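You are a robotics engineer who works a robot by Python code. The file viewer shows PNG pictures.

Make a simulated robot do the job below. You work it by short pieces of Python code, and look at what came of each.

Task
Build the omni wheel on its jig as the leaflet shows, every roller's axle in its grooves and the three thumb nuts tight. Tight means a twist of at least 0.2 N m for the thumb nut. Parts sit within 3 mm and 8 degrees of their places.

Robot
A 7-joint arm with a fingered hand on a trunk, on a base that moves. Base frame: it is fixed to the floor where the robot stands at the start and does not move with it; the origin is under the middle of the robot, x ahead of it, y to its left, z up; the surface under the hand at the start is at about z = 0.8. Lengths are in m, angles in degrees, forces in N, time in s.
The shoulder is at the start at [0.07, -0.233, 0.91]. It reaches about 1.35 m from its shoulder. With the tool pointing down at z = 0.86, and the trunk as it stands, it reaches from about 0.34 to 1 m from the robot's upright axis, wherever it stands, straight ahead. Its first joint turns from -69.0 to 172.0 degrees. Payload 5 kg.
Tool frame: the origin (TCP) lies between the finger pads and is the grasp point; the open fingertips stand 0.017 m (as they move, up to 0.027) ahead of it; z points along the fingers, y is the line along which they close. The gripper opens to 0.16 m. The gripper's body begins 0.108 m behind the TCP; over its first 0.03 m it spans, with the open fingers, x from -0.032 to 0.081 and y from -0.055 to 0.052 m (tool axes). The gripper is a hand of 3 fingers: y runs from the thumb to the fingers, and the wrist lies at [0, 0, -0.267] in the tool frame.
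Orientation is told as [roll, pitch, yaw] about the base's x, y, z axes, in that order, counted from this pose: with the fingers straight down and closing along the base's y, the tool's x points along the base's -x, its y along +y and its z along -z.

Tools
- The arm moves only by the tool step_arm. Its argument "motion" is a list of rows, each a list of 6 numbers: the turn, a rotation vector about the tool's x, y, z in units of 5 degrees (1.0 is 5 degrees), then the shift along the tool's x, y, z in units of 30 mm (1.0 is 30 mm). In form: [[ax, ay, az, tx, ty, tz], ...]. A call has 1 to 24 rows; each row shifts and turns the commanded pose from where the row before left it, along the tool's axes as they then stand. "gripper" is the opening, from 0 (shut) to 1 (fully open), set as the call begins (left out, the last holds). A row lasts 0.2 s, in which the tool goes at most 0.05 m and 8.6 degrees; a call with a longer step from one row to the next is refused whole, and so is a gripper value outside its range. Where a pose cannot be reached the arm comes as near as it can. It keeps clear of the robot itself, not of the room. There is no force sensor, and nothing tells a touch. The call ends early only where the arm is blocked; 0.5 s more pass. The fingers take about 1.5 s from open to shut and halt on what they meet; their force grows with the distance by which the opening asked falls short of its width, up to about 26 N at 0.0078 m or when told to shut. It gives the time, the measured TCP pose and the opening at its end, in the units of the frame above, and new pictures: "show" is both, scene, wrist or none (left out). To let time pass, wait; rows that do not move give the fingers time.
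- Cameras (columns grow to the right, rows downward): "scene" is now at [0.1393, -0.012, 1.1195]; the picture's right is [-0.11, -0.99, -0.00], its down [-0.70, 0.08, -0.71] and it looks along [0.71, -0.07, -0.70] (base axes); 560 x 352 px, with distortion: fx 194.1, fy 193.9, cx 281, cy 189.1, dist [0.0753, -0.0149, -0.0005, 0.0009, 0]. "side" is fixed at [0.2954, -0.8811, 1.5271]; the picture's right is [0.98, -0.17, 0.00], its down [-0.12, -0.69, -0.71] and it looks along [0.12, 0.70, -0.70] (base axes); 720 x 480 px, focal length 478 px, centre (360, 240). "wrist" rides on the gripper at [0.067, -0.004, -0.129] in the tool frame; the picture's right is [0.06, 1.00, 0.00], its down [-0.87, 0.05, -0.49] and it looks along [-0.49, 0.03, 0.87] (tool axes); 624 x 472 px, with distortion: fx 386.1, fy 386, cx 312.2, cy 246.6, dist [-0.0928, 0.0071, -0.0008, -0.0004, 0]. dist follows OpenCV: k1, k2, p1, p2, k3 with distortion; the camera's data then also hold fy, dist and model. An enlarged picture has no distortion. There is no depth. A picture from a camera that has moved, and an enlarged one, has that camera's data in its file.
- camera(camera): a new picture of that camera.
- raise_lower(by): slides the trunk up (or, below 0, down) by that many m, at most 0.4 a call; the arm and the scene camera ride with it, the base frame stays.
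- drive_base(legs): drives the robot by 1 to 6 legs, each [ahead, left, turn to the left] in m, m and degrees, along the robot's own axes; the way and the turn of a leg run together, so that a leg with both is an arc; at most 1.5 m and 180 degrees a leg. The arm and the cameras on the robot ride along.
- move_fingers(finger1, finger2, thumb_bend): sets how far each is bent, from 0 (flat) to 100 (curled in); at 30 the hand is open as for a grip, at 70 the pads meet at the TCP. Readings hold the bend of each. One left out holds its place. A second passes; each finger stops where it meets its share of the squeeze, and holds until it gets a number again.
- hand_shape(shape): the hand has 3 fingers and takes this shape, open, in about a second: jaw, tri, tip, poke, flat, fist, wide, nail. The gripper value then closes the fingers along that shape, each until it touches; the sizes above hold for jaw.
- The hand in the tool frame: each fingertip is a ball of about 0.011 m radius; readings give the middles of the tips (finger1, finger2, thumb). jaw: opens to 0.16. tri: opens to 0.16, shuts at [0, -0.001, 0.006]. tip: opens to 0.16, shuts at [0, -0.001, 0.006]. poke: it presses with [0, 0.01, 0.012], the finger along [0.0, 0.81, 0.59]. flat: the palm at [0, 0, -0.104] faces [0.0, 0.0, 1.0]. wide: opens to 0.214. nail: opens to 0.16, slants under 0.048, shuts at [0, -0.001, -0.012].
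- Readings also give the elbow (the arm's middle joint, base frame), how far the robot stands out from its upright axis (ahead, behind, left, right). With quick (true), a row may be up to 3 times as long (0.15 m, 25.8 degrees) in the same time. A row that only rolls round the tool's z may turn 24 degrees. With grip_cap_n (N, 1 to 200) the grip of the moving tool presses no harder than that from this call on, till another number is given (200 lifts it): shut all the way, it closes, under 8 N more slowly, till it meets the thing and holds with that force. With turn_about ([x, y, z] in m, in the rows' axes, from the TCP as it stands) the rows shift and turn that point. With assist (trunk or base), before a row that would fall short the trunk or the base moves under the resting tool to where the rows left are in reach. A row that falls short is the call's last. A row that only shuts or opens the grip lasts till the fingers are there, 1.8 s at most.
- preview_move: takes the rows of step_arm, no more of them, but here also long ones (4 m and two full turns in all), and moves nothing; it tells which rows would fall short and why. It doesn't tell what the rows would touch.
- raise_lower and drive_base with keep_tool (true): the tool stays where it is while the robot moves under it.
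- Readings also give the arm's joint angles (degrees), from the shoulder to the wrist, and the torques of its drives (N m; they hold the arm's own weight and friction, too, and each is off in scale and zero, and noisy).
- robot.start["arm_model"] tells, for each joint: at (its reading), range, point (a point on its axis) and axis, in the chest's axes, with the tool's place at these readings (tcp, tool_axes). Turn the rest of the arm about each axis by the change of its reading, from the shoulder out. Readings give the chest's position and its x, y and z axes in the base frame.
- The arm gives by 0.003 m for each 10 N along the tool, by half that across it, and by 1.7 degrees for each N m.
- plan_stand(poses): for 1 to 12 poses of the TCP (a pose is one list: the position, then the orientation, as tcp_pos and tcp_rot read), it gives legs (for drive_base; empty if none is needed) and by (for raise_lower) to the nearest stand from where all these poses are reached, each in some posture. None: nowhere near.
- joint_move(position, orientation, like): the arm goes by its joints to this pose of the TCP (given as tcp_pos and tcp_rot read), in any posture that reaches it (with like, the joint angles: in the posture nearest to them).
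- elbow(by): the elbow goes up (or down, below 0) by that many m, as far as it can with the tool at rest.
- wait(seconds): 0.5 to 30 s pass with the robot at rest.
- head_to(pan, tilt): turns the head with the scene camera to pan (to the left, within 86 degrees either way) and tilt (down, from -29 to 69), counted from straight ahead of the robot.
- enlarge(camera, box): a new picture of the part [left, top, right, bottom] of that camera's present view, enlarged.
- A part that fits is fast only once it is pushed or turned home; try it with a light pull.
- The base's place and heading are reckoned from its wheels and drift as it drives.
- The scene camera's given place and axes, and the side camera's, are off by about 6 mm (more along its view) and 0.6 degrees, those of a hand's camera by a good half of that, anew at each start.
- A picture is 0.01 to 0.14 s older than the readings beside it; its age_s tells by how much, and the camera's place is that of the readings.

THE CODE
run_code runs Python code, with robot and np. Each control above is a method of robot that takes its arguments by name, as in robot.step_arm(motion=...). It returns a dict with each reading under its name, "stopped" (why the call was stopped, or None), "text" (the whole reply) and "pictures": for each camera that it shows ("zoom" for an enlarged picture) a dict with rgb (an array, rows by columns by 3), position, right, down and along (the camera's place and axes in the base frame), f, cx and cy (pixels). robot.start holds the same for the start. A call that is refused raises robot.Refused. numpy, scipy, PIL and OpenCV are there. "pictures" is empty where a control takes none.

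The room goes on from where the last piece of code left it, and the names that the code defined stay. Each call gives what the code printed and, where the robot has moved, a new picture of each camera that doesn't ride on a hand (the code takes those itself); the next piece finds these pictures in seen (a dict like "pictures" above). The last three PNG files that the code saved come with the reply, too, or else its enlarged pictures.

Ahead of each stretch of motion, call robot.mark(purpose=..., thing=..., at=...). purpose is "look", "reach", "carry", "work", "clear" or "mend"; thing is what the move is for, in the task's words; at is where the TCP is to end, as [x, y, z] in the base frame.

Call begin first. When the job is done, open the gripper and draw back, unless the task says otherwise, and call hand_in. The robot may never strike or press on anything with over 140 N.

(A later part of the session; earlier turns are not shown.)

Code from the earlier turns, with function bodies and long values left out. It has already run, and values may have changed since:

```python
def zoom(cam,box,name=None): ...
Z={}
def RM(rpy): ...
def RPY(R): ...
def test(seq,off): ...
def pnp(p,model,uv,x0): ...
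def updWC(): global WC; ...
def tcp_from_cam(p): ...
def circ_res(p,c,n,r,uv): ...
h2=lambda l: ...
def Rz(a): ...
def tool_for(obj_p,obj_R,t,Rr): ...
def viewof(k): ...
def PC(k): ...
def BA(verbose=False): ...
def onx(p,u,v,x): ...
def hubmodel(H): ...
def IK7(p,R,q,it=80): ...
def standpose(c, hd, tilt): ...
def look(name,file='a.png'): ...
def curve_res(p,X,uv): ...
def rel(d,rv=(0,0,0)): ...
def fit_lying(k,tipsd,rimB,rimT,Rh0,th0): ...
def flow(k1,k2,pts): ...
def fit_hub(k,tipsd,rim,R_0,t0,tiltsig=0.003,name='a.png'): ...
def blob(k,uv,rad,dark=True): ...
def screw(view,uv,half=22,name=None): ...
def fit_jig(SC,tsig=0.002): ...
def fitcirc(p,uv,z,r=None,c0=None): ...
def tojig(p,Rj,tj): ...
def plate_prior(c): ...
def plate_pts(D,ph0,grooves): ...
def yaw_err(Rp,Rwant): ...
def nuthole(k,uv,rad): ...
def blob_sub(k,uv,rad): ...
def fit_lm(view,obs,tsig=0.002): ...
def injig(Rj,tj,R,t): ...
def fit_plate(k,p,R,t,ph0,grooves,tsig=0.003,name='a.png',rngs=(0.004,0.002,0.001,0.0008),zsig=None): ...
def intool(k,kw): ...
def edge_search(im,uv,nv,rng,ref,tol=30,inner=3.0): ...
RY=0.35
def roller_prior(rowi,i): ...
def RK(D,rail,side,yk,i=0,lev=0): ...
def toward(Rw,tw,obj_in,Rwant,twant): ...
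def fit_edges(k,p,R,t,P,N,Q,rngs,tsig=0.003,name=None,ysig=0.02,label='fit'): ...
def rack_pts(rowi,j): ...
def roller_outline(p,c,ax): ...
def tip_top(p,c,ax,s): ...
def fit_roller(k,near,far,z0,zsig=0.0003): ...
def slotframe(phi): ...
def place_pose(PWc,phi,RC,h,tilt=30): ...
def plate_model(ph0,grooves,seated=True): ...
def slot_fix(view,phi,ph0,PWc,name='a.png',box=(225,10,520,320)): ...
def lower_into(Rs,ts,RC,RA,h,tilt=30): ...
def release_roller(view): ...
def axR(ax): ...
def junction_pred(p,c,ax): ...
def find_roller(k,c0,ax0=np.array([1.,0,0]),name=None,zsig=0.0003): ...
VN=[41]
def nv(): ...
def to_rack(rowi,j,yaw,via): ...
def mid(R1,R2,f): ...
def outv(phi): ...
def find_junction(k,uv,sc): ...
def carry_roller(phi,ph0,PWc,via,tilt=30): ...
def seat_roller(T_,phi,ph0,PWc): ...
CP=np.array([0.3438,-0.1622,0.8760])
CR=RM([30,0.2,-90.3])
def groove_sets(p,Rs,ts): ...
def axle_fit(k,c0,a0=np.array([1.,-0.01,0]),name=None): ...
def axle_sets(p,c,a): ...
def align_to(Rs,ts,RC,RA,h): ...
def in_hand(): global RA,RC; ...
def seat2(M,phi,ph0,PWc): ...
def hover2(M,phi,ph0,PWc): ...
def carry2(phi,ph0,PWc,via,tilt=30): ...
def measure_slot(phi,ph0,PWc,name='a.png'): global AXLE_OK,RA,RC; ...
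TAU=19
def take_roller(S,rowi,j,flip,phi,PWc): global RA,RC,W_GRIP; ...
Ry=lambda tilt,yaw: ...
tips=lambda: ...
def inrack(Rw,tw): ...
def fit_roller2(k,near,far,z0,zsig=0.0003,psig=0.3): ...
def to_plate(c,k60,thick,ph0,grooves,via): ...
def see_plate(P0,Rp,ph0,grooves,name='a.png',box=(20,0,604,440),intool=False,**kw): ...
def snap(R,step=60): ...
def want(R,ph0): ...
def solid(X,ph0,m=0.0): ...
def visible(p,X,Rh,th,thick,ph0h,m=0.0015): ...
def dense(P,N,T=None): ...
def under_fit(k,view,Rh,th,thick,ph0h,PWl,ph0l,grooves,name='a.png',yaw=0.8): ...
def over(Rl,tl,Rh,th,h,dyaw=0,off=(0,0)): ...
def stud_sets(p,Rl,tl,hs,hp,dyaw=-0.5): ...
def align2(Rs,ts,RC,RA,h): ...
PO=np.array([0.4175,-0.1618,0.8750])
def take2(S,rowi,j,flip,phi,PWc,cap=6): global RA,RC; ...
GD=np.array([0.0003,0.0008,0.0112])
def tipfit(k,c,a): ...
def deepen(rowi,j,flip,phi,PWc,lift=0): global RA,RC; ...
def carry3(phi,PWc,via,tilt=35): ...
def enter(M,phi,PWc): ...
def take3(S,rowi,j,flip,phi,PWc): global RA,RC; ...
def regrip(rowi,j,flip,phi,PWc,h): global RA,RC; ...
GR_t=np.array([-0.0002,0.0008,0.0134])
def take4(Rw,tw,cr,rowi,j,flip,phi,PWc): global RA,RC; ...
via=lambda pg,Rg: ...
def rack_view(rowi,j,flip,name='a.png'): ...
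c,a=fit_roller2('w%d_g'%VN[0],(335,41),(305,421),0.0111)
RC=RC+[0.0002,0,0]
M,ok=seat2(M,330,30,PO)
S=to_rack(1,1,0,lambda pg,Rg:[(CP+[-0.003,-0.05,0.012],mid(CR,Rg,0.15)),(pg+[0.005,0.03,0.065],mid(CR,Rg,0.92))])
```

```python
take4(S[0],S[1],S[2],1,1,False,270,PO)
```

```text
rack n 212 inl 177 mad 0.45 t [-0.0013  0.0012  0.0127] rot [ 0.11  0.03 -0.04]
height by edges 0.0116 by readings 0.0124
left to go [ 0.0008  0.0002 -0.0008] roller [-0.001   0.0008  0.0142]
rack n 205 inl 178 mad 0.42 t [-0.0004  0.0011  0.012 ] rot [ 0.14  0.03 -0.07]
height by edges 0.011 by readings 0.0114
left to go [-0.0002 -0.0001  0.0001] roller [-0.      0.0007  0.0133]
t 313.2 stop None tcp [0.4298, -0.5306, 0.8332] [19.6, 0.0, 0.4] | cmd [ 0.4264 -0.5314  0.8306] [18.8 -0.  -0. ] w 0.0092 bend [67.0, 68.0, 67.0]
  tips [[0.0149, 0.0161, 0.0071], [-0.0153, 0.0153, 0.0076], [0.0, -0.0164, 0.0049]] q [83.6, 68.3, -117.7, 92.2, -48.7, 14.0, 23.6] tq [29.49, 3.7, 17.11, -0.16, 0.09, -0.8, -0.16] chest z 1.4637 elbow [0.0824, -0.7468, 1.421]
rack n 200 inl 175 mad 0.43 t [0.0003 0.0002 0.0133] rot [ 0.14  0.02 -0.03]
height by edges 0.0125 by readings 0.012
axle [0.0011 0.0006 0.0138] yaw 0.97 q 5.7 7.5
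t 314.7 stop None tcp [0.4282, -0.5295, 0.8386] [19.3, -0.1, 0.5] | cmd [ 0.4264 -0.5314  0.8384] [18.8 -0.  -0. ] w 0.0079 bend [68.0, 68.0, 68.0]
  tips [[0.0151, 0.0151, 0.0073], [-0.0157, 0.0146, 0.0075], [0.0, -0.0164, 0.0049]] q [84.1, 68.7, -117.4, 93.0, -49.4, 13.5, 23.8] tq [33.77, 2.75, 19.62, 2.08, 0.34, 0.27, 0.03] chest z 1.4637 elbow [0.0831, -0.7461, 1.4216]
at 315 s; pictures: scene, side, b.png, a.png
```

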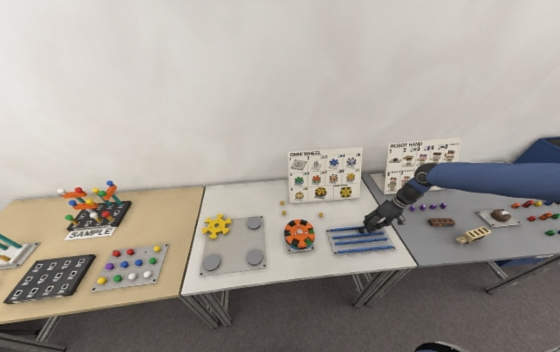

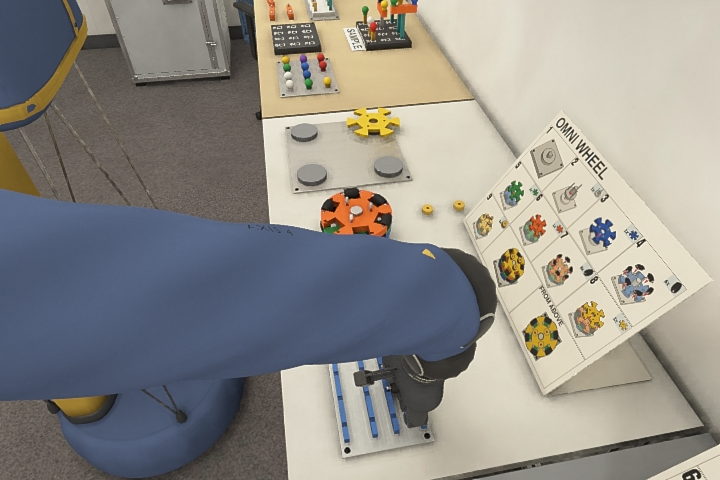

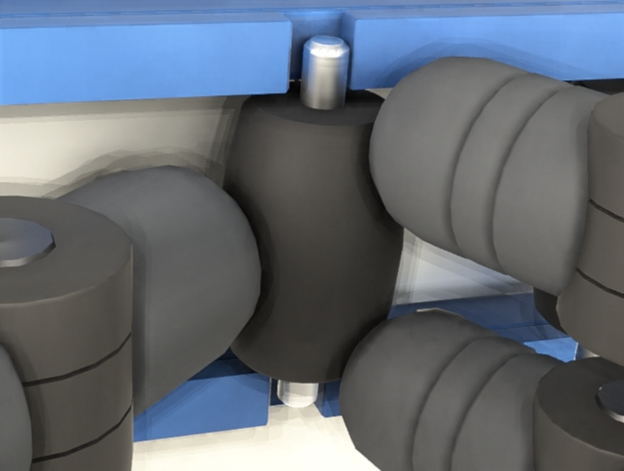

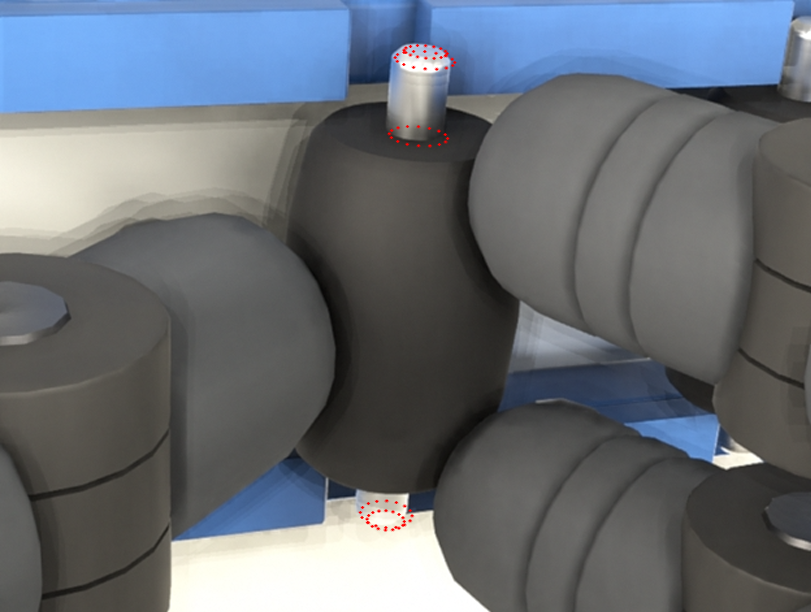

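```python
RC=RC+[0,-0.0003,0.0006]
deepen(1,1,False,270,PO)
```

```text
rack n 202 inl 179 mad 0.41 t [ 0.0003 -0.0023  0.0186] rot [ 0.11  0.02 -0.16]
height by edges 0.0183 by readings 0.0174
rack n 200 inl 172 mad 0.49 t [-0.0004  0.0096  0.0209] rot [ 0.17  0.02 -0.13]
height by edges 0.0166 by readings 0.0174
roller over the rails [-0.0014 -0.0112  0.0037]
t 317.3 stop None tcp [0.4294, -0.5423, 0.8356] [19.1, -0.5, 1.0] | cmd [ 0.4265 -0.5432  0.8363] [18.8 -0.2  0.6] w 0.0213 bend [64.0, 64.0, 65.0]
  tips [[0.0147, 0.0216, 0.0072], [-0.0144, 0.0226, 0.0074], [0.0002, -0.0229, 0.0053]] q [83.8, 69.0, -117.4, 91.9, -49.3, 14.0, 22.1] tq [31.89, 3.76, 19.17, 1.26, 0.41, -0.03, -0.13] chest z 1.4636 elbow [0.0808, -0.7457, 1.4202]
rack n 196 inl 167 mad 0.39 t [-0.0003  0.0102  0.0195] rot [ 0.17  0.02 -0.05]
height by edges 0.0151 by readings 0.0156
axle [0.0006 0.0016 0.0139] yaw 1.61 q 5.1 7.3
roller on the rails [-0.0006 -0.0101  0.0029] [-1.0003  0.0131  0.0009]
t 319.3 stop None tcp [0.4274, -0.5414, 0.8335] [16.9, 0.0, 0.2] | cmd [ 0.4266 -0.5412  0.8337] [16.7  0.2 -0.2] w 0.0129 bend [66.0, 67.0, 67.0]
  tips [[0.0151, 0.0178, 0.0065], [-0.0151, 0.0174, 0.0064], [-0.0002, -0.0172, 0.0048]] q [83.9, 68.5, -117.4, 92.8, -50.2, 11.4, 23.9] tq [31.92, 2.93, 19.5, 1.27, 0.45, 0.0, -0.05] chest z 1.4636 elbow [0.0858, -0.7443, 1.4208]
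rack n 185 inl 160 mad 0.39 t [-0.0001  0.0099  0.0164] rot [ 0.07  0.02 -0.08]
height by edges 0.0129 by readings 0.0129
roller in tool [0.0005 0.001  0.0111]
axle [0.0005 0.0011 0.0111] yaw 1.38 q 5.1 7.2
at 319 s; pictures: scene, side, c.png, a.png
```

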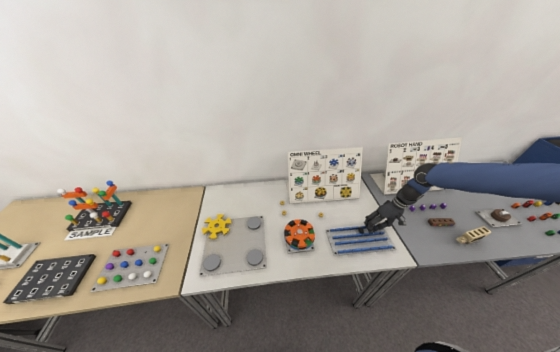

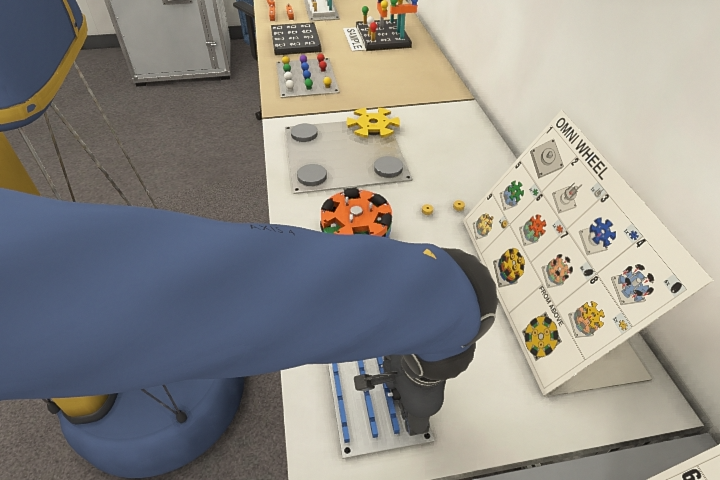

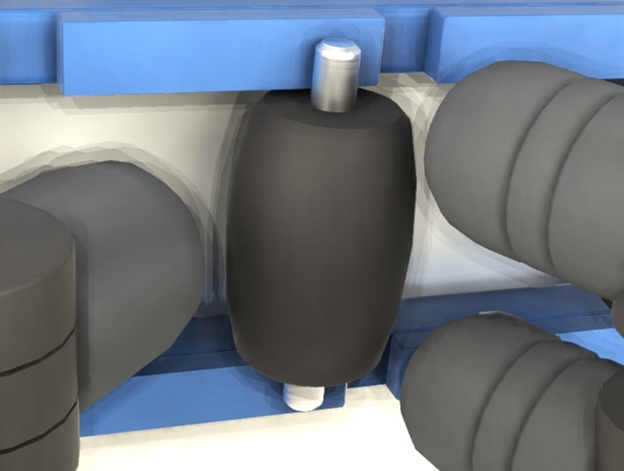

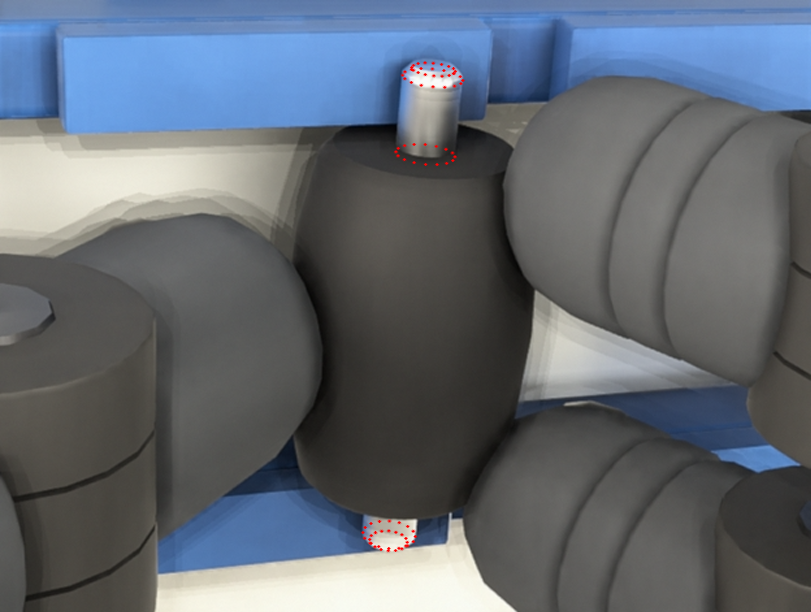

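```python
PO=np.array([0.4183,-0.1612,0.8752])
M=carry3(270,PO,lambda p1,R:[(CP+[0,-0.002,0.035],CR),(CP+[-0.002,0.06,0.065],mid(CR,R,0.25)),(p1+[0,-0.018,0.03],mid(CR,R,0.95))])
```

```text
12 every row is in reach
fingertips at the last pose, as now bent (base frame): [[0.404, -0.213, 0.903], [0.434, -0.214, 0.902], [0.419, -0.244, 0.884]]
t 322.2 stop None tcp [0.4197, -0.2336, 0.8981] [34.9, 0.0, 0.5] | cmd [ 0.4188 -0.2324  0.8972] [35.   0.   0.3] w 0.0131 bend [66.0, 67.0, 67.0]
  tips [[0.0151, 0.0178, 0.0065], [-0.0151, 0.0174, 0.0064], [-0.0002, -0.0172, 0.0048]] q [80.4, 60.3, -111.2, 109.4, -38.4, 10.5, 45.2] tq [35.58, 4.06, 20.45, 3.42, 1.41, 0.38, 0.01] chest z 1.4626 elbow [0.1525, -0.7039, 1.3989]
plate n 111 inl 110 mad 0.23 t [-0.0016  0.044   0.0591] rot [ 0.01 -0.05 -0.36]
plate world [ 0.4188 -0.1621  0.8753]
axle [0.0005 0.0011 0.0111] yaw 1.55 q 6.4 6.3
roller in slot [-0.0009  0.0012  0.0147] axis [-1.0002  0.01    0.0163] plate tilt 0.05
plate n 113 inl 112 mad 0.22 t [-0.0007  0.0469  0.0558] rot [-0.06 -0.17 -0.49]
plate world [ 0.419  -0.1622  0.8752]
axle [0.0005 0.0011 0.0111] yaw 1.55 q 6.6 7.0
roller in slot [0.0005 0.0008 0.0102] axis [-1.0004  0.0001  0.0015] plate tilt 0.18
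at 323 s; pictures: scene, side, b.png
```

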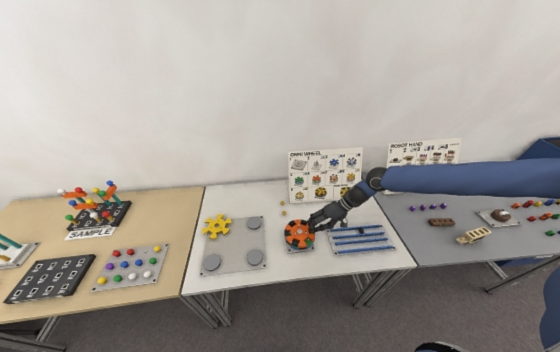

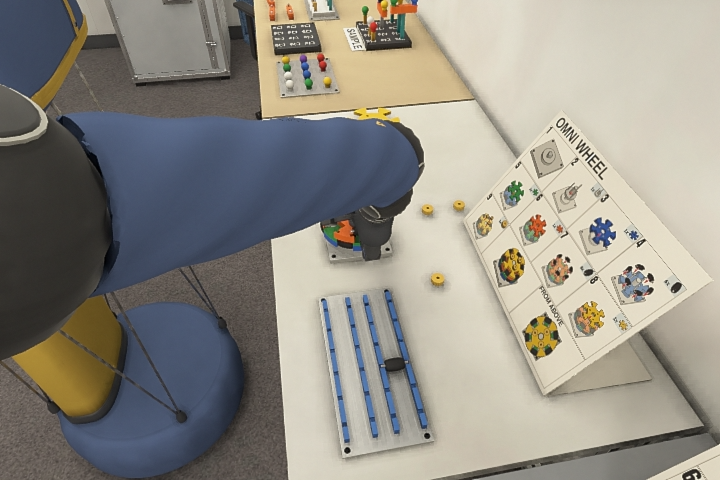

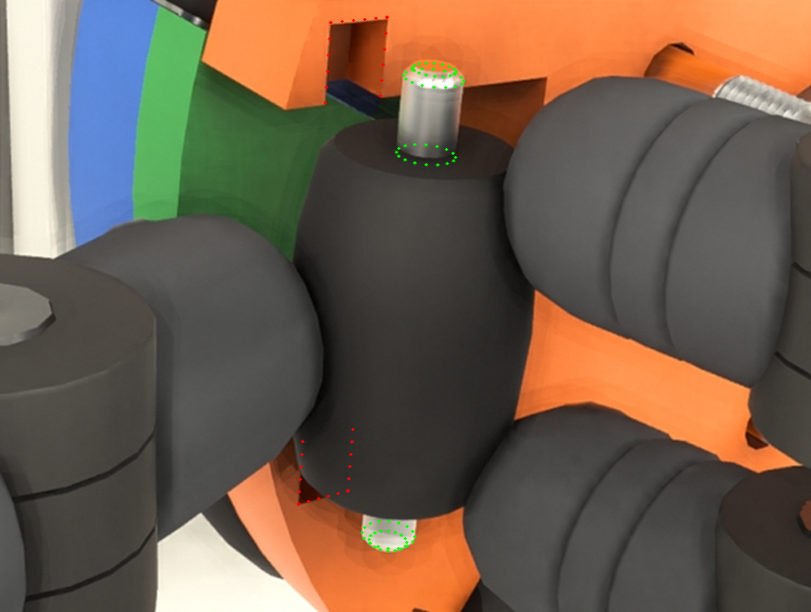

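```python
M=enter(M,270,PO)
assert AXLE_OK
M,ok=seat2(M,270,30,PO)
if ok: release_roller(nv())
```

```text
plate n 112 inl 111 mad 0.2 t [-0.0004  0.0514  0.0514] rot [ 0.02 -0.32 -0.5 ]
plate world [ 0.4196 -0.1619  0.8757]
axle [0.0005 0.0011 0.0111] yaw 1.51 q 6.6 7.6
roller in slot [ 0.0008 -0.0004  0.0041] axis [-1.0003 -0.0004  0.0032] plate tilt 0.32
plate n 114 inl 111 mad 0.2 t [-0.0016  0.0543  0.0464] rot [ 0.03 -0.19 -0.84]
plate world [ 0.4182 -0.1609  0.8756]
roller in slot [ 0.0002  0.0001 -0.0017] axis [-1.0003 -0.0067 -0.005 ] plate tilt 0.19
seated True
t 326.9 stop None tcp [0.4205, -0.2392, 0.9114] [35.0, -1.4, 1.1] | cmd [ 0.4184 -0.2389  0.9118] [35.  -1.2  0.9] w 0.0226 bend [64.0, 64.0, 64.0]
  tips [[0.0154, 0.0213, 0.0063], [-0.0149, 0.0222, 0.0059], [0.0, -0.0221, 0.0051]] q [80.7, 61.6, -110.0, 110.5, -39.4, 10.2, 44.1] tq [34.54, 4.08, 19.5, 5.04, 1.29, 0.59, 0.02] chest z 1.4626 elbow [0.1401, -0.7102, 1.402]
at 327 s; pictures: scene, side, b.png, a.png, c.png
```

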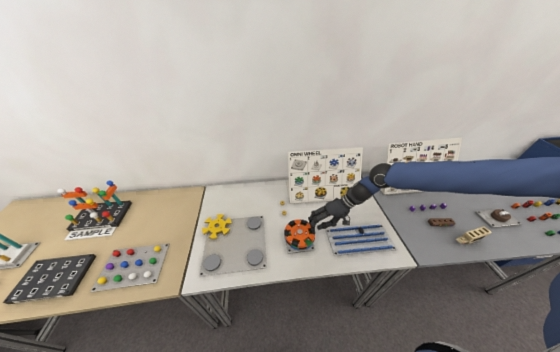

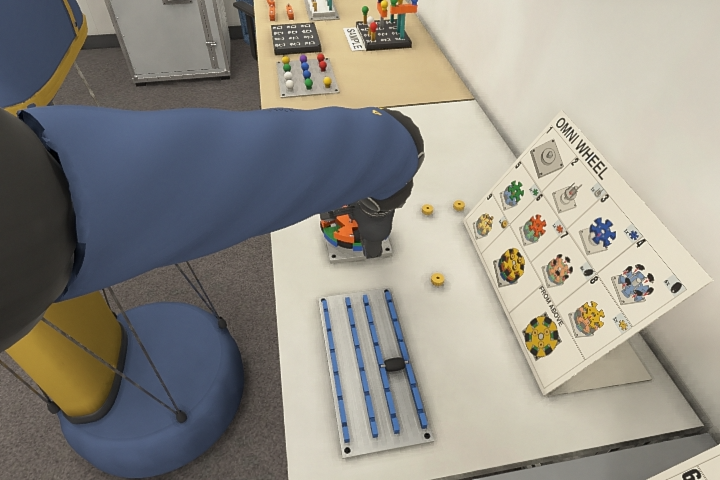

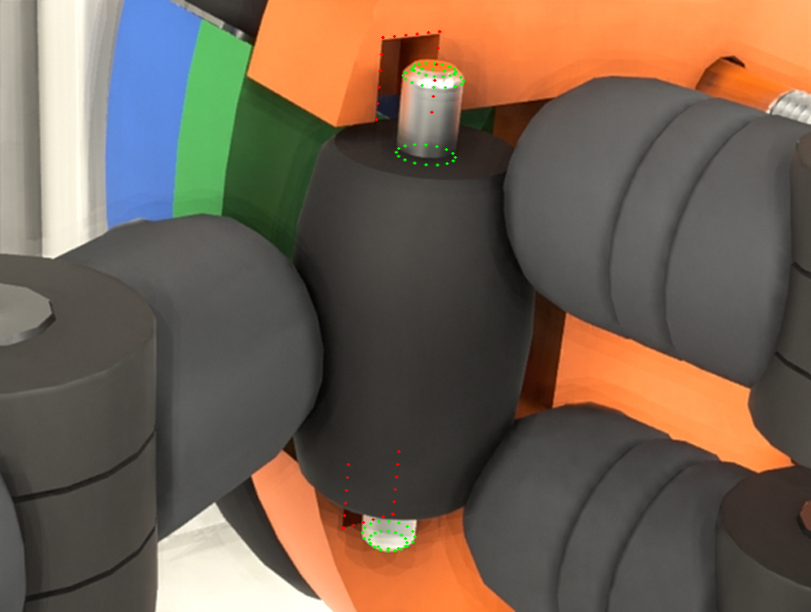

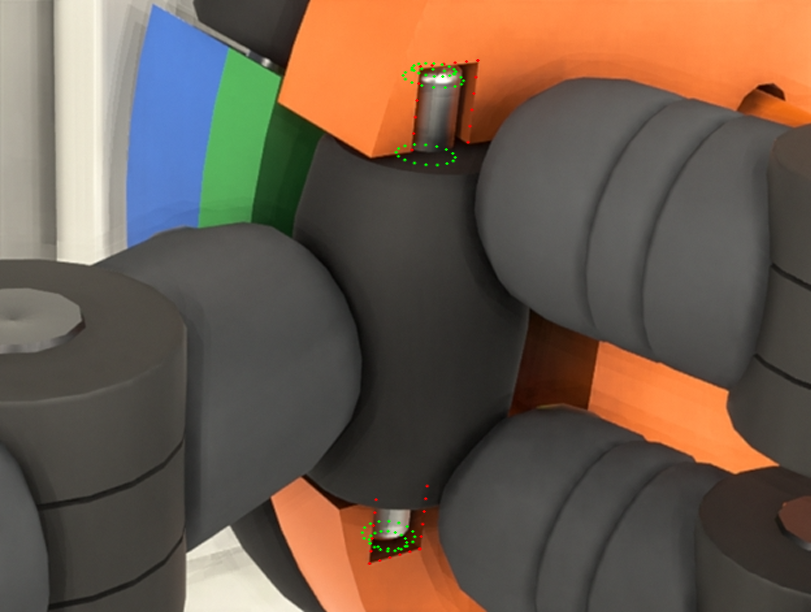

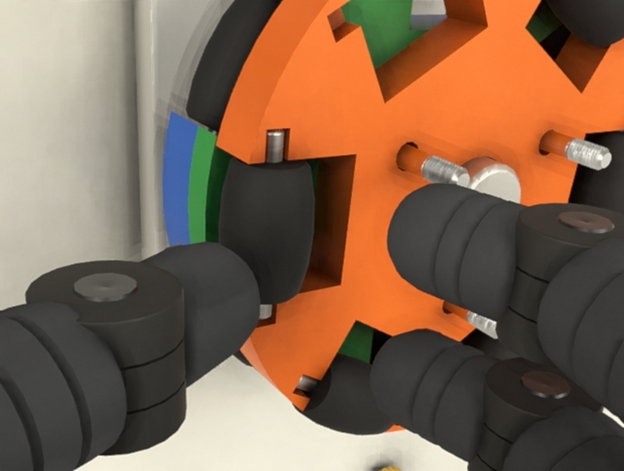

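```python
c=roller_prior(1,3);Rg=RM([TAU,0,RY]);pg=c-Rg@GR_t
p1,R1_=place_pose(PO,210,GD,-0.002,35);print(p1,RPY(R1_))
t=test([(CP+[0,-0.05,0.005],CR),(pg+[0,0,0.03],Rg),(pg,Rg),(pg+[-0.01,0.05,0.08],mid(Rg,R1_,0.25)),(p1+[0,-0.02,0.045],R1_),(p1,R1_),(p1+[0,0,0.045],R1_)],np.zeros(3));print(t)
assert 'every row' in t
S=to_rack(1,2,0,lambda pg,Rg:[(CP+[0,-0.06,0.005],mid(CR,Rg,0.25)),(pg+[0,0.025,0.06],mid(CR,Rg,0.92))])
```

```text
[ 0.3572 -0.1973  0.8819] [ 35.       0.     -59.7006]
every row is in reach
t 328.7 stop None tcp [0.4274, -0.4873, 0.8575] [19.4, -0.1, 0.7] | cmd [ 0.4269 -0.4882  0.8581] [19.   0.   0.3] w 0.0266 bend [63.0, 63.0, 63.0]
  tips [[0.0146, 0.0237, 0.0071], [-0.0151, 0.0237, 0.0069], [0.0001, -0.0246, 0.0049]] q [85.8, 68.2, -117.1, 97.7, -50.2, 11.2, 28.1] tq [32.87, 2.22, 19.89, 2.7, 0.56, 0.28, -0.06] chest z 1.4623 elbow [0.0865, -0.7419, 1.4283]
rack n 248 inl 228 mad 0.36 t [-0.0003 -0.0085  0.0364] rot [0.17 0.01 0.01]
height by edges 0.0372 by readings 0.0367
roller [ 0.0004 -0.009   0.0369] yaw 0.47 pitch 0.23 q 41 J [278.9 153.7] n 10 res 0.6
roller in rack [-0.0006 -0.0001 -0.001 ]
at 329 s; pictures: scene, side, a.png, b.png
```

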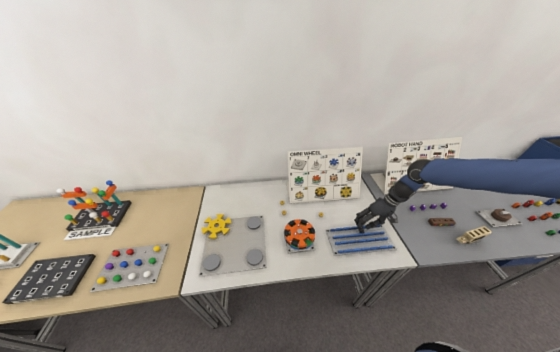

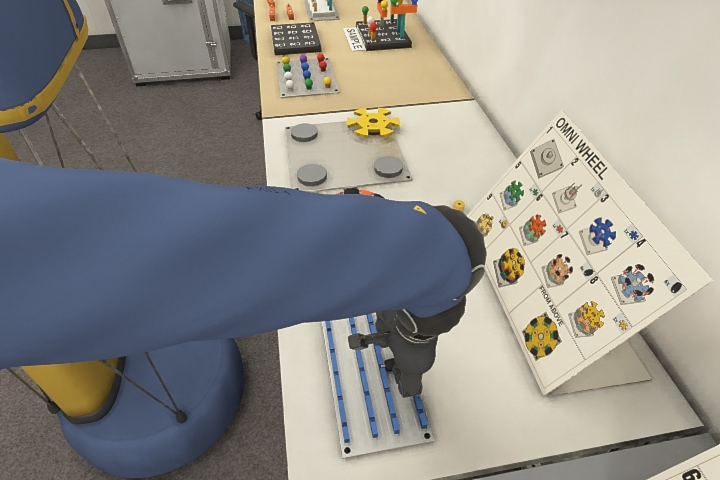

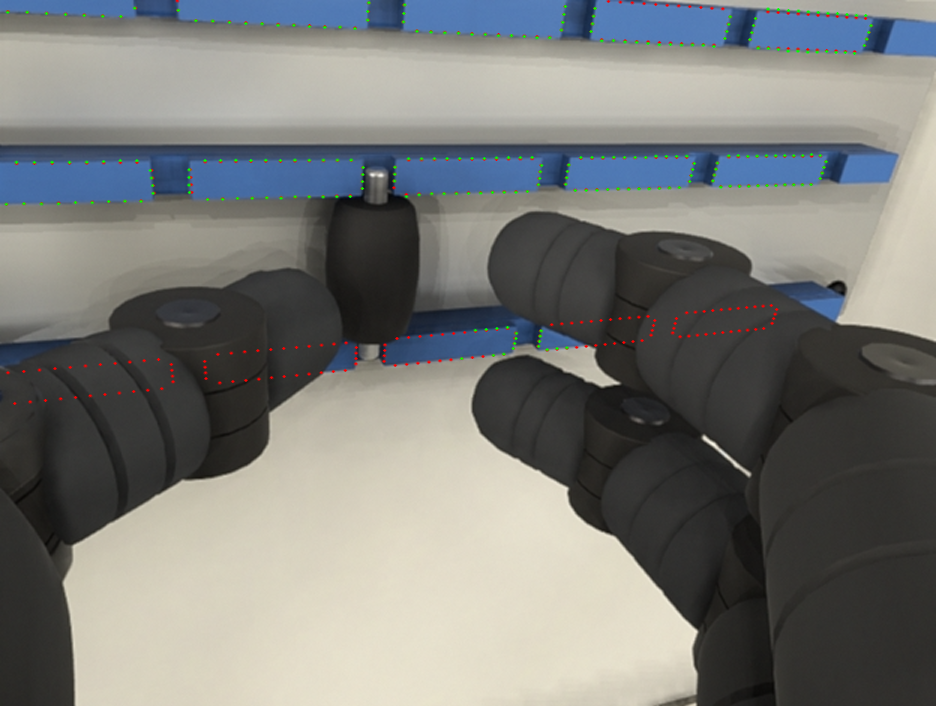

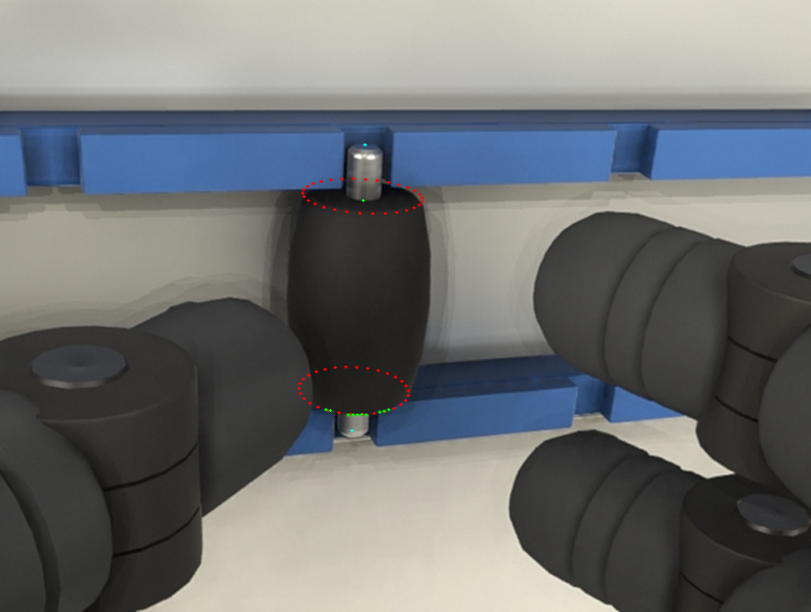

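```python
take4(S[0],S[1]+[-0.0006,0,0.0006],S[2],1,2,False,210,PO)
```

```text
rack n 211 inl 189 mad 0.43 t [0.0001 0.0013 0.0128] rot [ 0.12  0.03 -0.09]
height by edges 0.0117 by readings 0.0116
left to go [-0.0009  0.0001 -0.0002] roller [0.0007 0.0008 0.0136]
t 331.1 stop None tcp [0.428, -0.487, 0.8341] [19.2, 0.1, 0.2] | cmd [ 0.4269 -0.4895  0.8322] [18.8  0.1 -0.1] w 0.0094 bend [67.0, 67.0, 68.0]
  tips [[0.0143, 0.016, 0.0069], [-0.0151, 0.0159, 0.0062], [0.0001, -0.0171, 0.0048]] q [83.4, 67.0, -117.0, 95.9, -48.4, 10.9, 28.0] tq [31.91, 5.05, 17.3, 2.56, 0.27, -0.58, -0.06] chest z 1.4614 elbow [0.0934, -0.7408, 1.4144]
rack n 207 inl 185 mad 0.47 t [-0.0005  0.0003  0.0134] rot [ 0.17  0.02 -0.11]
height by edges 0.0126 by readings 0.0132
axle [-0.0001  0.001   0.0148] yaw 0.09 q 7.6 5.8
t 332.8 stop None tcp [0.4278, -0.4883, 0.8386] [19.0, 0.0, 0.2] | cmd [ 0.4269 -0.4895  0.84  ] [18.8  0.1 -0.1] w 0.0083 bend [67.0, 67.0, 68.0]
  tips [[0.0143, 0.016, 0.0069], [-0.0145, 0.0161, 0.0067], [0.0001, -0.0171, 0.0048]] q [83.8, 67.4, -116.7, 96.4, -49.1, 10.6, 28.1] tq [33.95, 3.44, 19.19, 1.51, 0.33, 0.28, -0.11] chest z 1.4614 elbow [0.0915, -0.7423, 1.4205]
at 333 s; pictures: scene, side, b.png, a.png
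```

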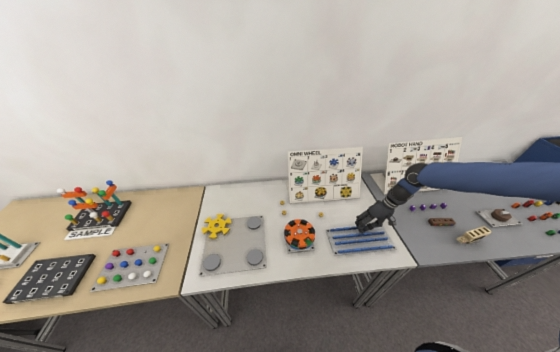

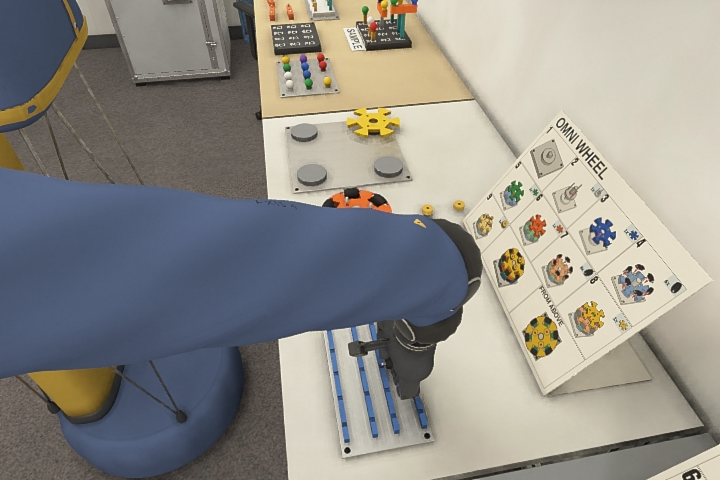

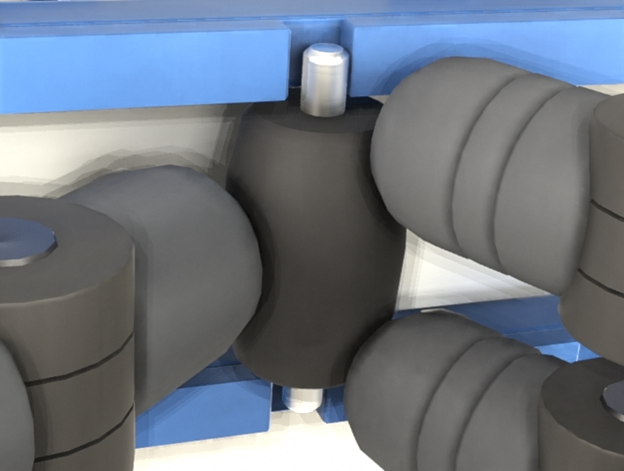

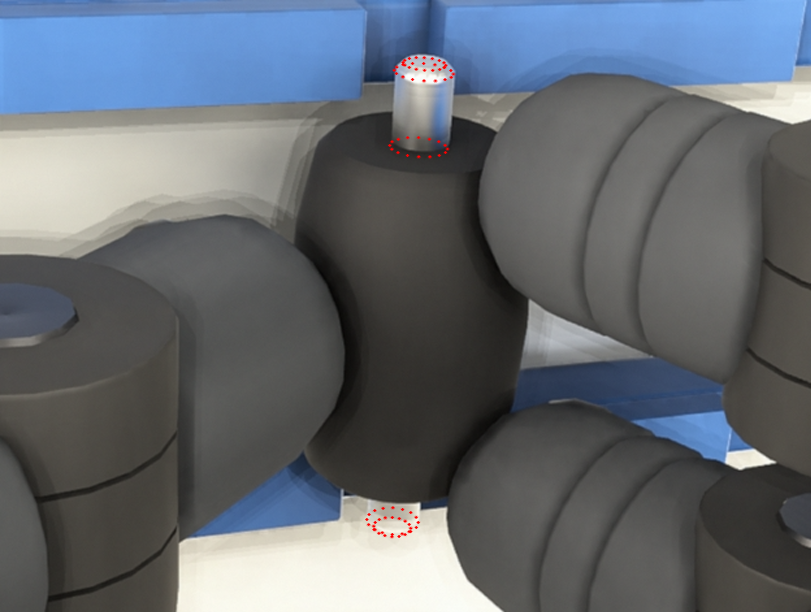

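```python
RC=RC+[0.0002,0.0002,-0.0003]
deepen(1,2,False,210,PO)
```

```text
rack n 210 inl 197 mad 0.45 t [ 0.0001 -0.0008  0.0198] rot [ 0.22  0.03 -0.05]
height by edges 0.019 by readings 0.0187
rack n 213 inl 191 mad 0.42 t [-0.0006  0.0101  0.021 ] rot [ 0.1   0.02 -0.1 ]
height by edges 0.0166 by readings 0.0163
roller over the rails [-0.0002 -0.0105  0.0031]
t 335.5 stop None tcp [0.4279, -0.4999, 0.8365] [19.0, 0.0, 0.2] | cmd [ 0.4264 -0.5003  0.8365] [18.8  0.   0. ] w 0.021 bend [64.0, 65.0, 65.0]
  tips [[0.0148, 0.0221, 0.0056], [-0.0151, 0.0208, 0.0069], [0.0002, -0.0233, 0.0054]] q [83.5, 67.7, -116.7, 95.5, -49.2, 11.1, 27.0] tq [33.96, 3.83, 19.54, 2.28, 0.45, 0.12, 0.02] chest z 1.4614 elbow [0.0899, -0.74, 1.4177]
rack n 215 inl 194 mad 0.45 t [-0.0006  0.0103  0.0204] rot [ 0.11  0.03 -0.1 ]
height by edges 0.016 by readings 0.0158
axle [0.     0.002  0.0145] yaw 0.17 q 6.4 7.4
roller on the rails [-0.0002 -0.0098  0.0027] [-1.      0.0036  0.0017]
t 337.5 stop None tcp [0.4281, -0.4969, 0.8334] [17.2, -0.2, 0.2] | cmd [ 0.4271 -0.4978  0.8336] [17.  -0.   0.1] w 0.0149 bend [66.0, 66.0, 67.0]
  tips [[0.0149, 0.0188, 0.0055], [-0.0151, 0.0184, 0.0057], [0.0005, -0.0175, 0.0045]] q [84.3, 67.0, -118.1, 96.1, -48.8, 9.2, 28.0] tq [34.59, 3.81, 17.75, 2.42, 0.39, 0.14, -0.04] chest z 1.4633 elbow [0.0933, -0.7385, 1.4222]
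rack n 199 inl 182 mad 0.44 t [0.0001 0.0099 0.0166] rot [0.32 0.01 0.06]
height by edges 0.0129 by readings 0.013
roller in tool [0.0002 0.0013 0.0114]
axle [0.     0.0019 0.0114] yaw 0.72 q 6.4 7.4
at 337 s; pictures: scene, side, c.png, a.png
```

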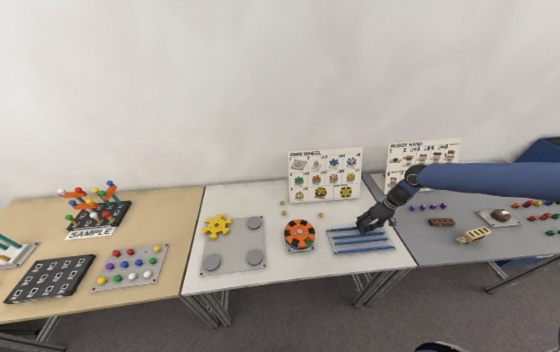

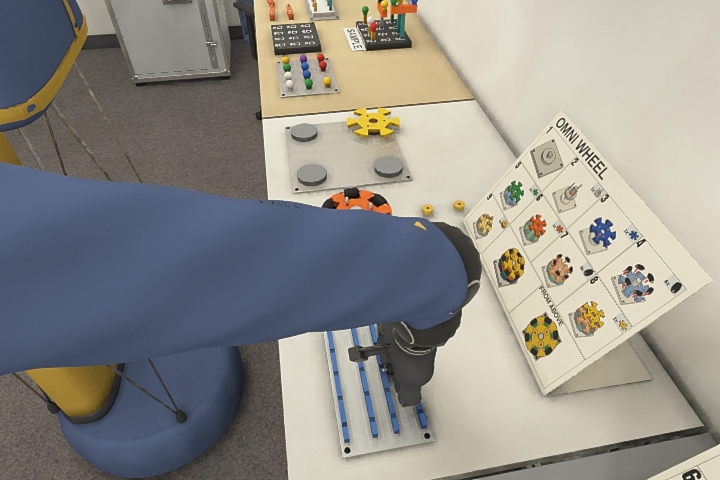

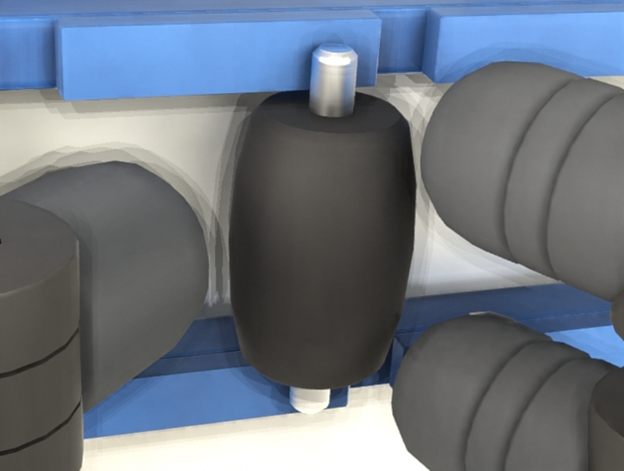

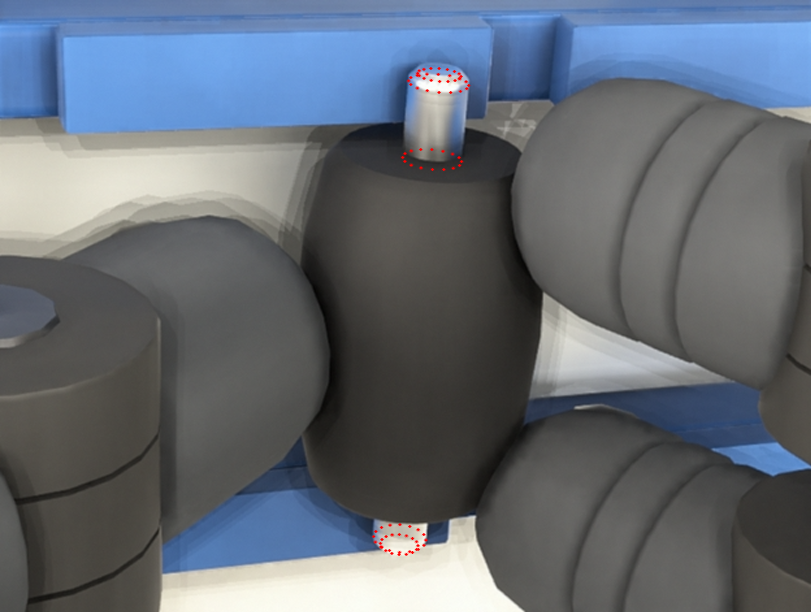

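```python
RC=RC+[0.0004,0,-0.0005];PO=np.array([0.4178,-0.1614,0.8752])
M=carry3(210,PO,lambda p1,R:[(CP+[0,0.0,0.035],CR),(CP+[-0.015,0.06,0.07],mid(CR,R,0.25)),(p1+[-0.002,-0.02,0.034],mid(CR,R,0.95))])
```

```text
12 every row is in reach
fingertips at the last pose, as now bent (base frame): [[0.365, -0.175, 0.903], [0.379, -0.201, 0.903], [0.346, -0.203, 0.883]]
t 340.4 stop None tcp [0.3545, -0.1975, 0.8974] [35.1, 0.0, -59.2] | cmd [ 0.3559 -0.1976  0.8965] [ 35.    0.  -59.7] w 0.0146 bend [66.0, 66.0, 67.0]
  tips [[0.0152, 0.0177, 0.0055], [-0.0151, 0.0184, 0.0057], [0.0005, -0.0175, 0.0045]] q [71.0, 62.5, -112.8, 132.2, -21.6, -44.9, 95.4] tq [28.7, 8.4, 16.5, 11.96, 1.78, -0.3, -0.04] chest z 1.4607 elbow [0.1206, -0.7161, 1.3544]
plate n 120 inl 116 mad 0.25 t [-0.0023  0.0463  0.0593] rot [-0.08 -0.04 -0.69]
plate world [ 0.4185 -0.1622  0.8759]
axle [0.0004 0.0018 0.0109] yaw 1.09 q 6.7 6.2
roller in slot [-0.0009 -0.0004  0.0141] axis [-1.0001 -0.0059  0.0121] plate tilt 0.09
plate n 122 inl 119 mad 0.26 t [-0.0011  0.047   0.0562] rot [-0.1  -0.13 -0.71]
plate world [ 0.4192 -0.1624  0.8761]
axle [0.0004 0.0018 0.0109] yaw 1.09 q 6.5 6.2
roller in slot [-0.0004  0.0009  0.011 ] axis [-1.0002  0.0021  0.0034] plate tilt 0.17
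at 341 s; pictures: scene, side, b.png
```

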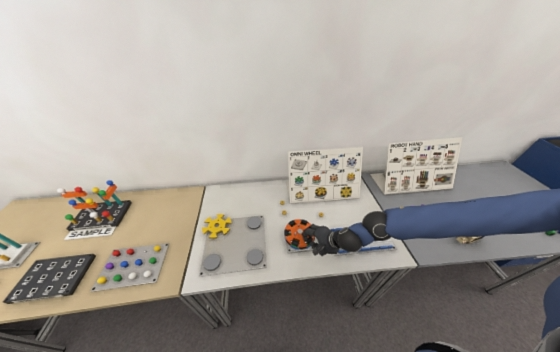

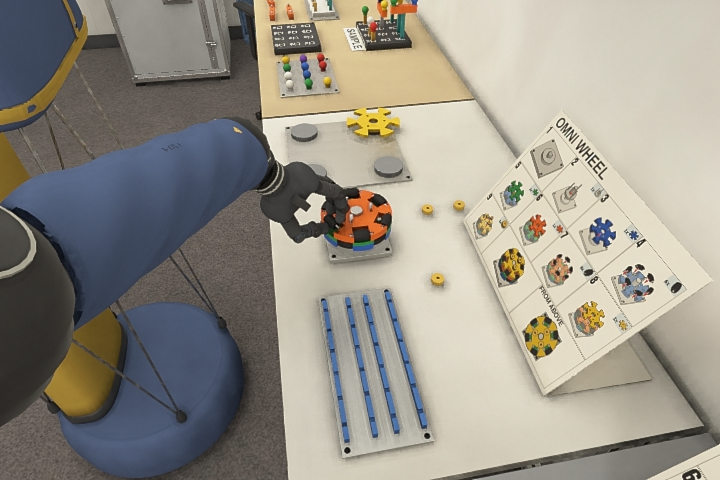

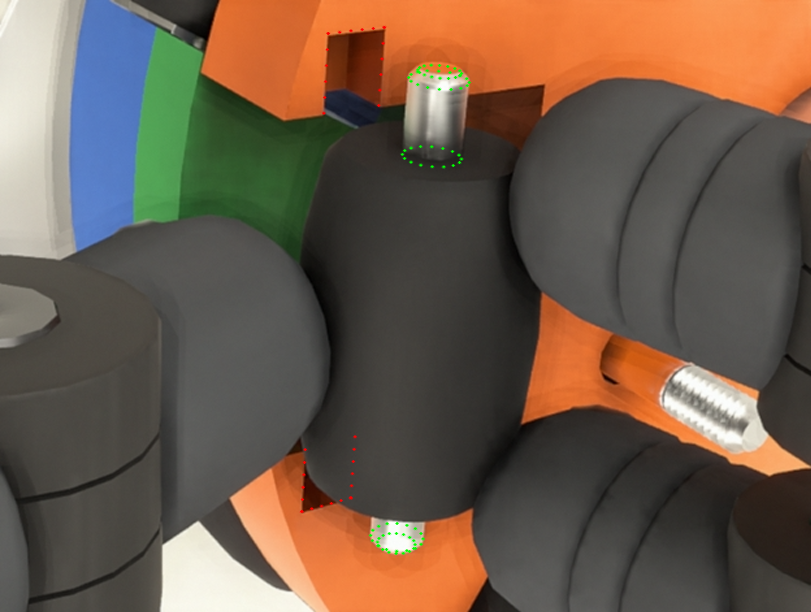

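```python
RC=RC+[0.0001,0,0]
M=enter(M,210,PO)
assert AXLE_OK
M,ok=seat2(M,210,30,PO)
if ok: release_roller(nv())
```

```text
plate n 115 inl 112 mad 0.24 t [-0.0011  0.0515  0.0516] rot [-0.11 -0.09 -0.81]
plate world [ 0.4169 -0.163   0.8754]
axle [0.0007 0.0014 0.0109] yaw 0.72 q 6.1 6.7
roller in slot [-0.0005 -0.0005  0.0044] axis [-1.0001 -0.0029  0.0014] plate tilt 0.14
plate n 119 inl 114 mad 0.25 t [-0.0005  0.0546  0.0465] rot [-0.25 -0.07 -0.69]
plate world [ 0.4186 -0.1628  0.8742]
roller in slot [ 0.0001 -0.0002 -0.0015] axis [-1.0001 -0.0035  0.0015] plate tilt 0.26
seated True
t 345.2 stop None tcp [0.3526, -0.2022, 0.9112] [35.2, -0.4, -59.7] | cmd [ 0.3525 -0.2018  0.9106] [ 35.   -1.  -60.1] w 0.0223 bend [64.0, 64.0, 65.0]
  tips [[0.0147, 0.0225, 0.0056], [-0.0152, 0.0223, 0.0061], [-0.0002, -0.0244, 0.0051]] q [72.4, 63.2, -112.8, 133.7, -23.5, -45.9, 97.3] tq [28.66, 7.79, 17.06, 10.12, 1.83, -0.52, 0.04] chest z 1.4604 elbow [0.1129, -0.7189, 1.3623]
at 345 s; pictures: scene, side, b.png, a.png, c.png
```

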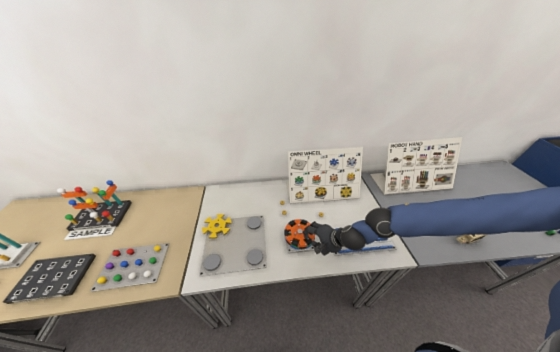

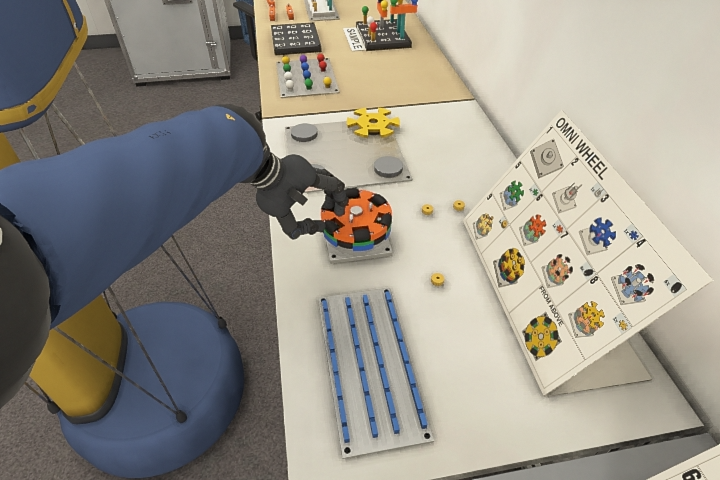

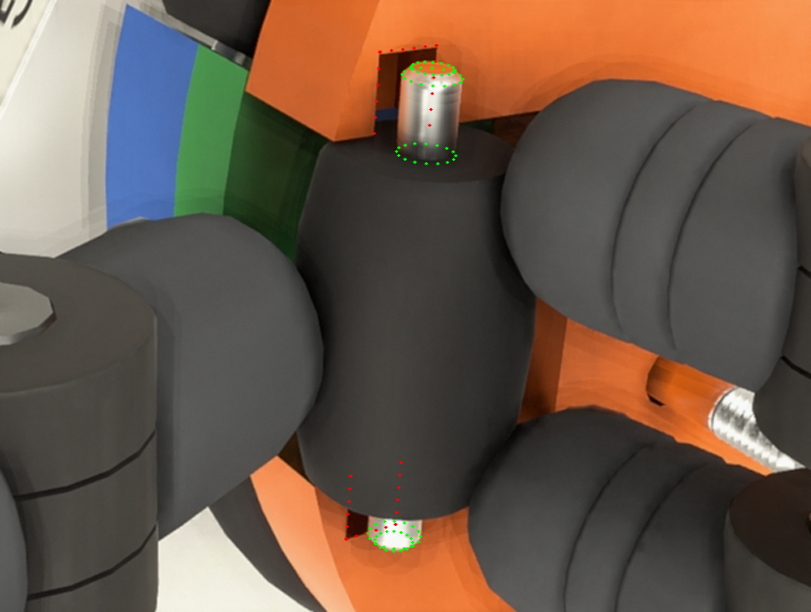

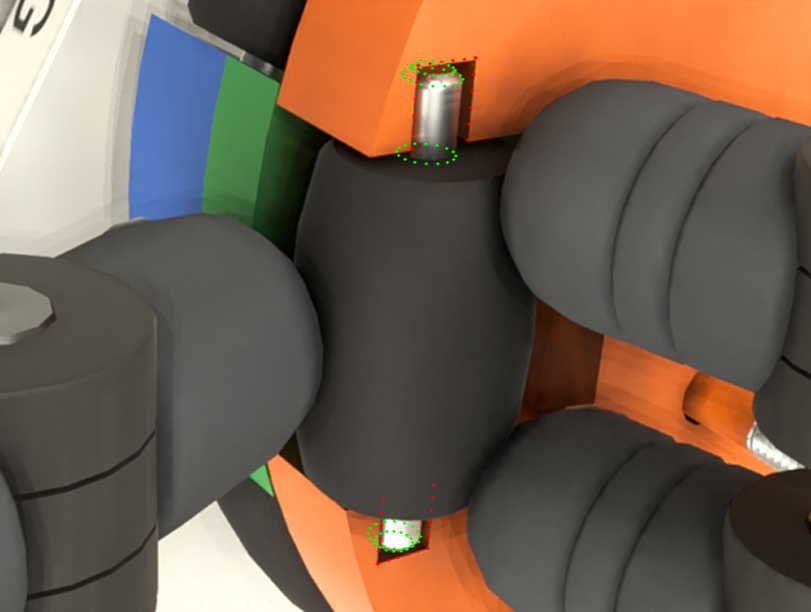

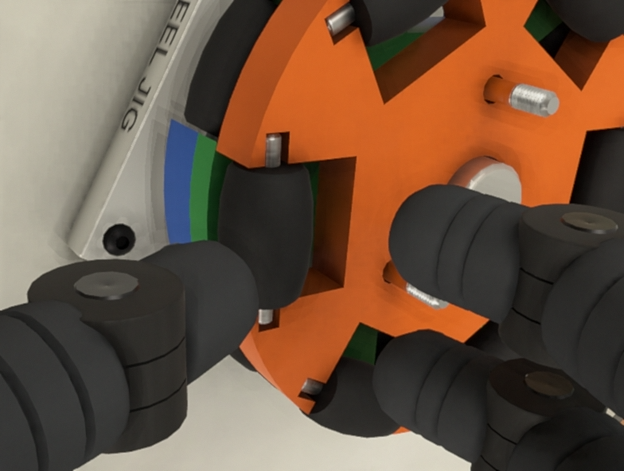

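```python
Rp,tpl=to_plate('y',0,0.009,30,False,lambda pg,Rg:[(CP+[0.004,0.012,0.045],mid(CR,Rg,0.35)),(np.array([0.41,-0.07,0.957]),mid(CR,Rg,0.85)),(pg+[-0.015,-0.04,0.09],Rg)])
Z['side_y0']=zoom('side',[310,175,400,265],'b.png')
```

```text
14 every row is in reach
fingertips at the last pose, as now bent (base frame): [[0.535, 0.279, 0.877], [0.558, 0.26, 0.877], [0.518, 0.233, 0.878]]
t 349.1 stop None tcp [0.5329, 0.253, 0.8828] [0.1, -0.2, -38.3] | cmd [0.5347 0.251  0.881 ] [  0.    0.  -38.6] w 0.1591 bend [30.0, 30.0, 30.0]
  tips [[0.015, 0.0896, 0.0059], [-0.0148, 0.0914, 0.0055], [0.0002, -0.0917, 0.0046]] q [84.5, -7.4, -110.3, 68.8, -69.7, 1.4, 115.8] tq [54.02, -2.74, 18.67, -0.67, 0.07, -0.51, -0.07] chest z 1.4609 elbow [0.3958, -0.1256, 1.3912]
plate n 216 inl 216 mad 0.12 t [-0.0041 -0.0017  0.0539] rot [-0.02 -0.02 -0.25]
world [0.5342 0.2504 0.8289] [-0.0198 -0.0152 -8.8616] in tool: up [-0.0005  0.003  -1.    ] x [-0.8704  0.4924  0.0019]
at 349 s; pictures: scene, side, a.png, b.png
```

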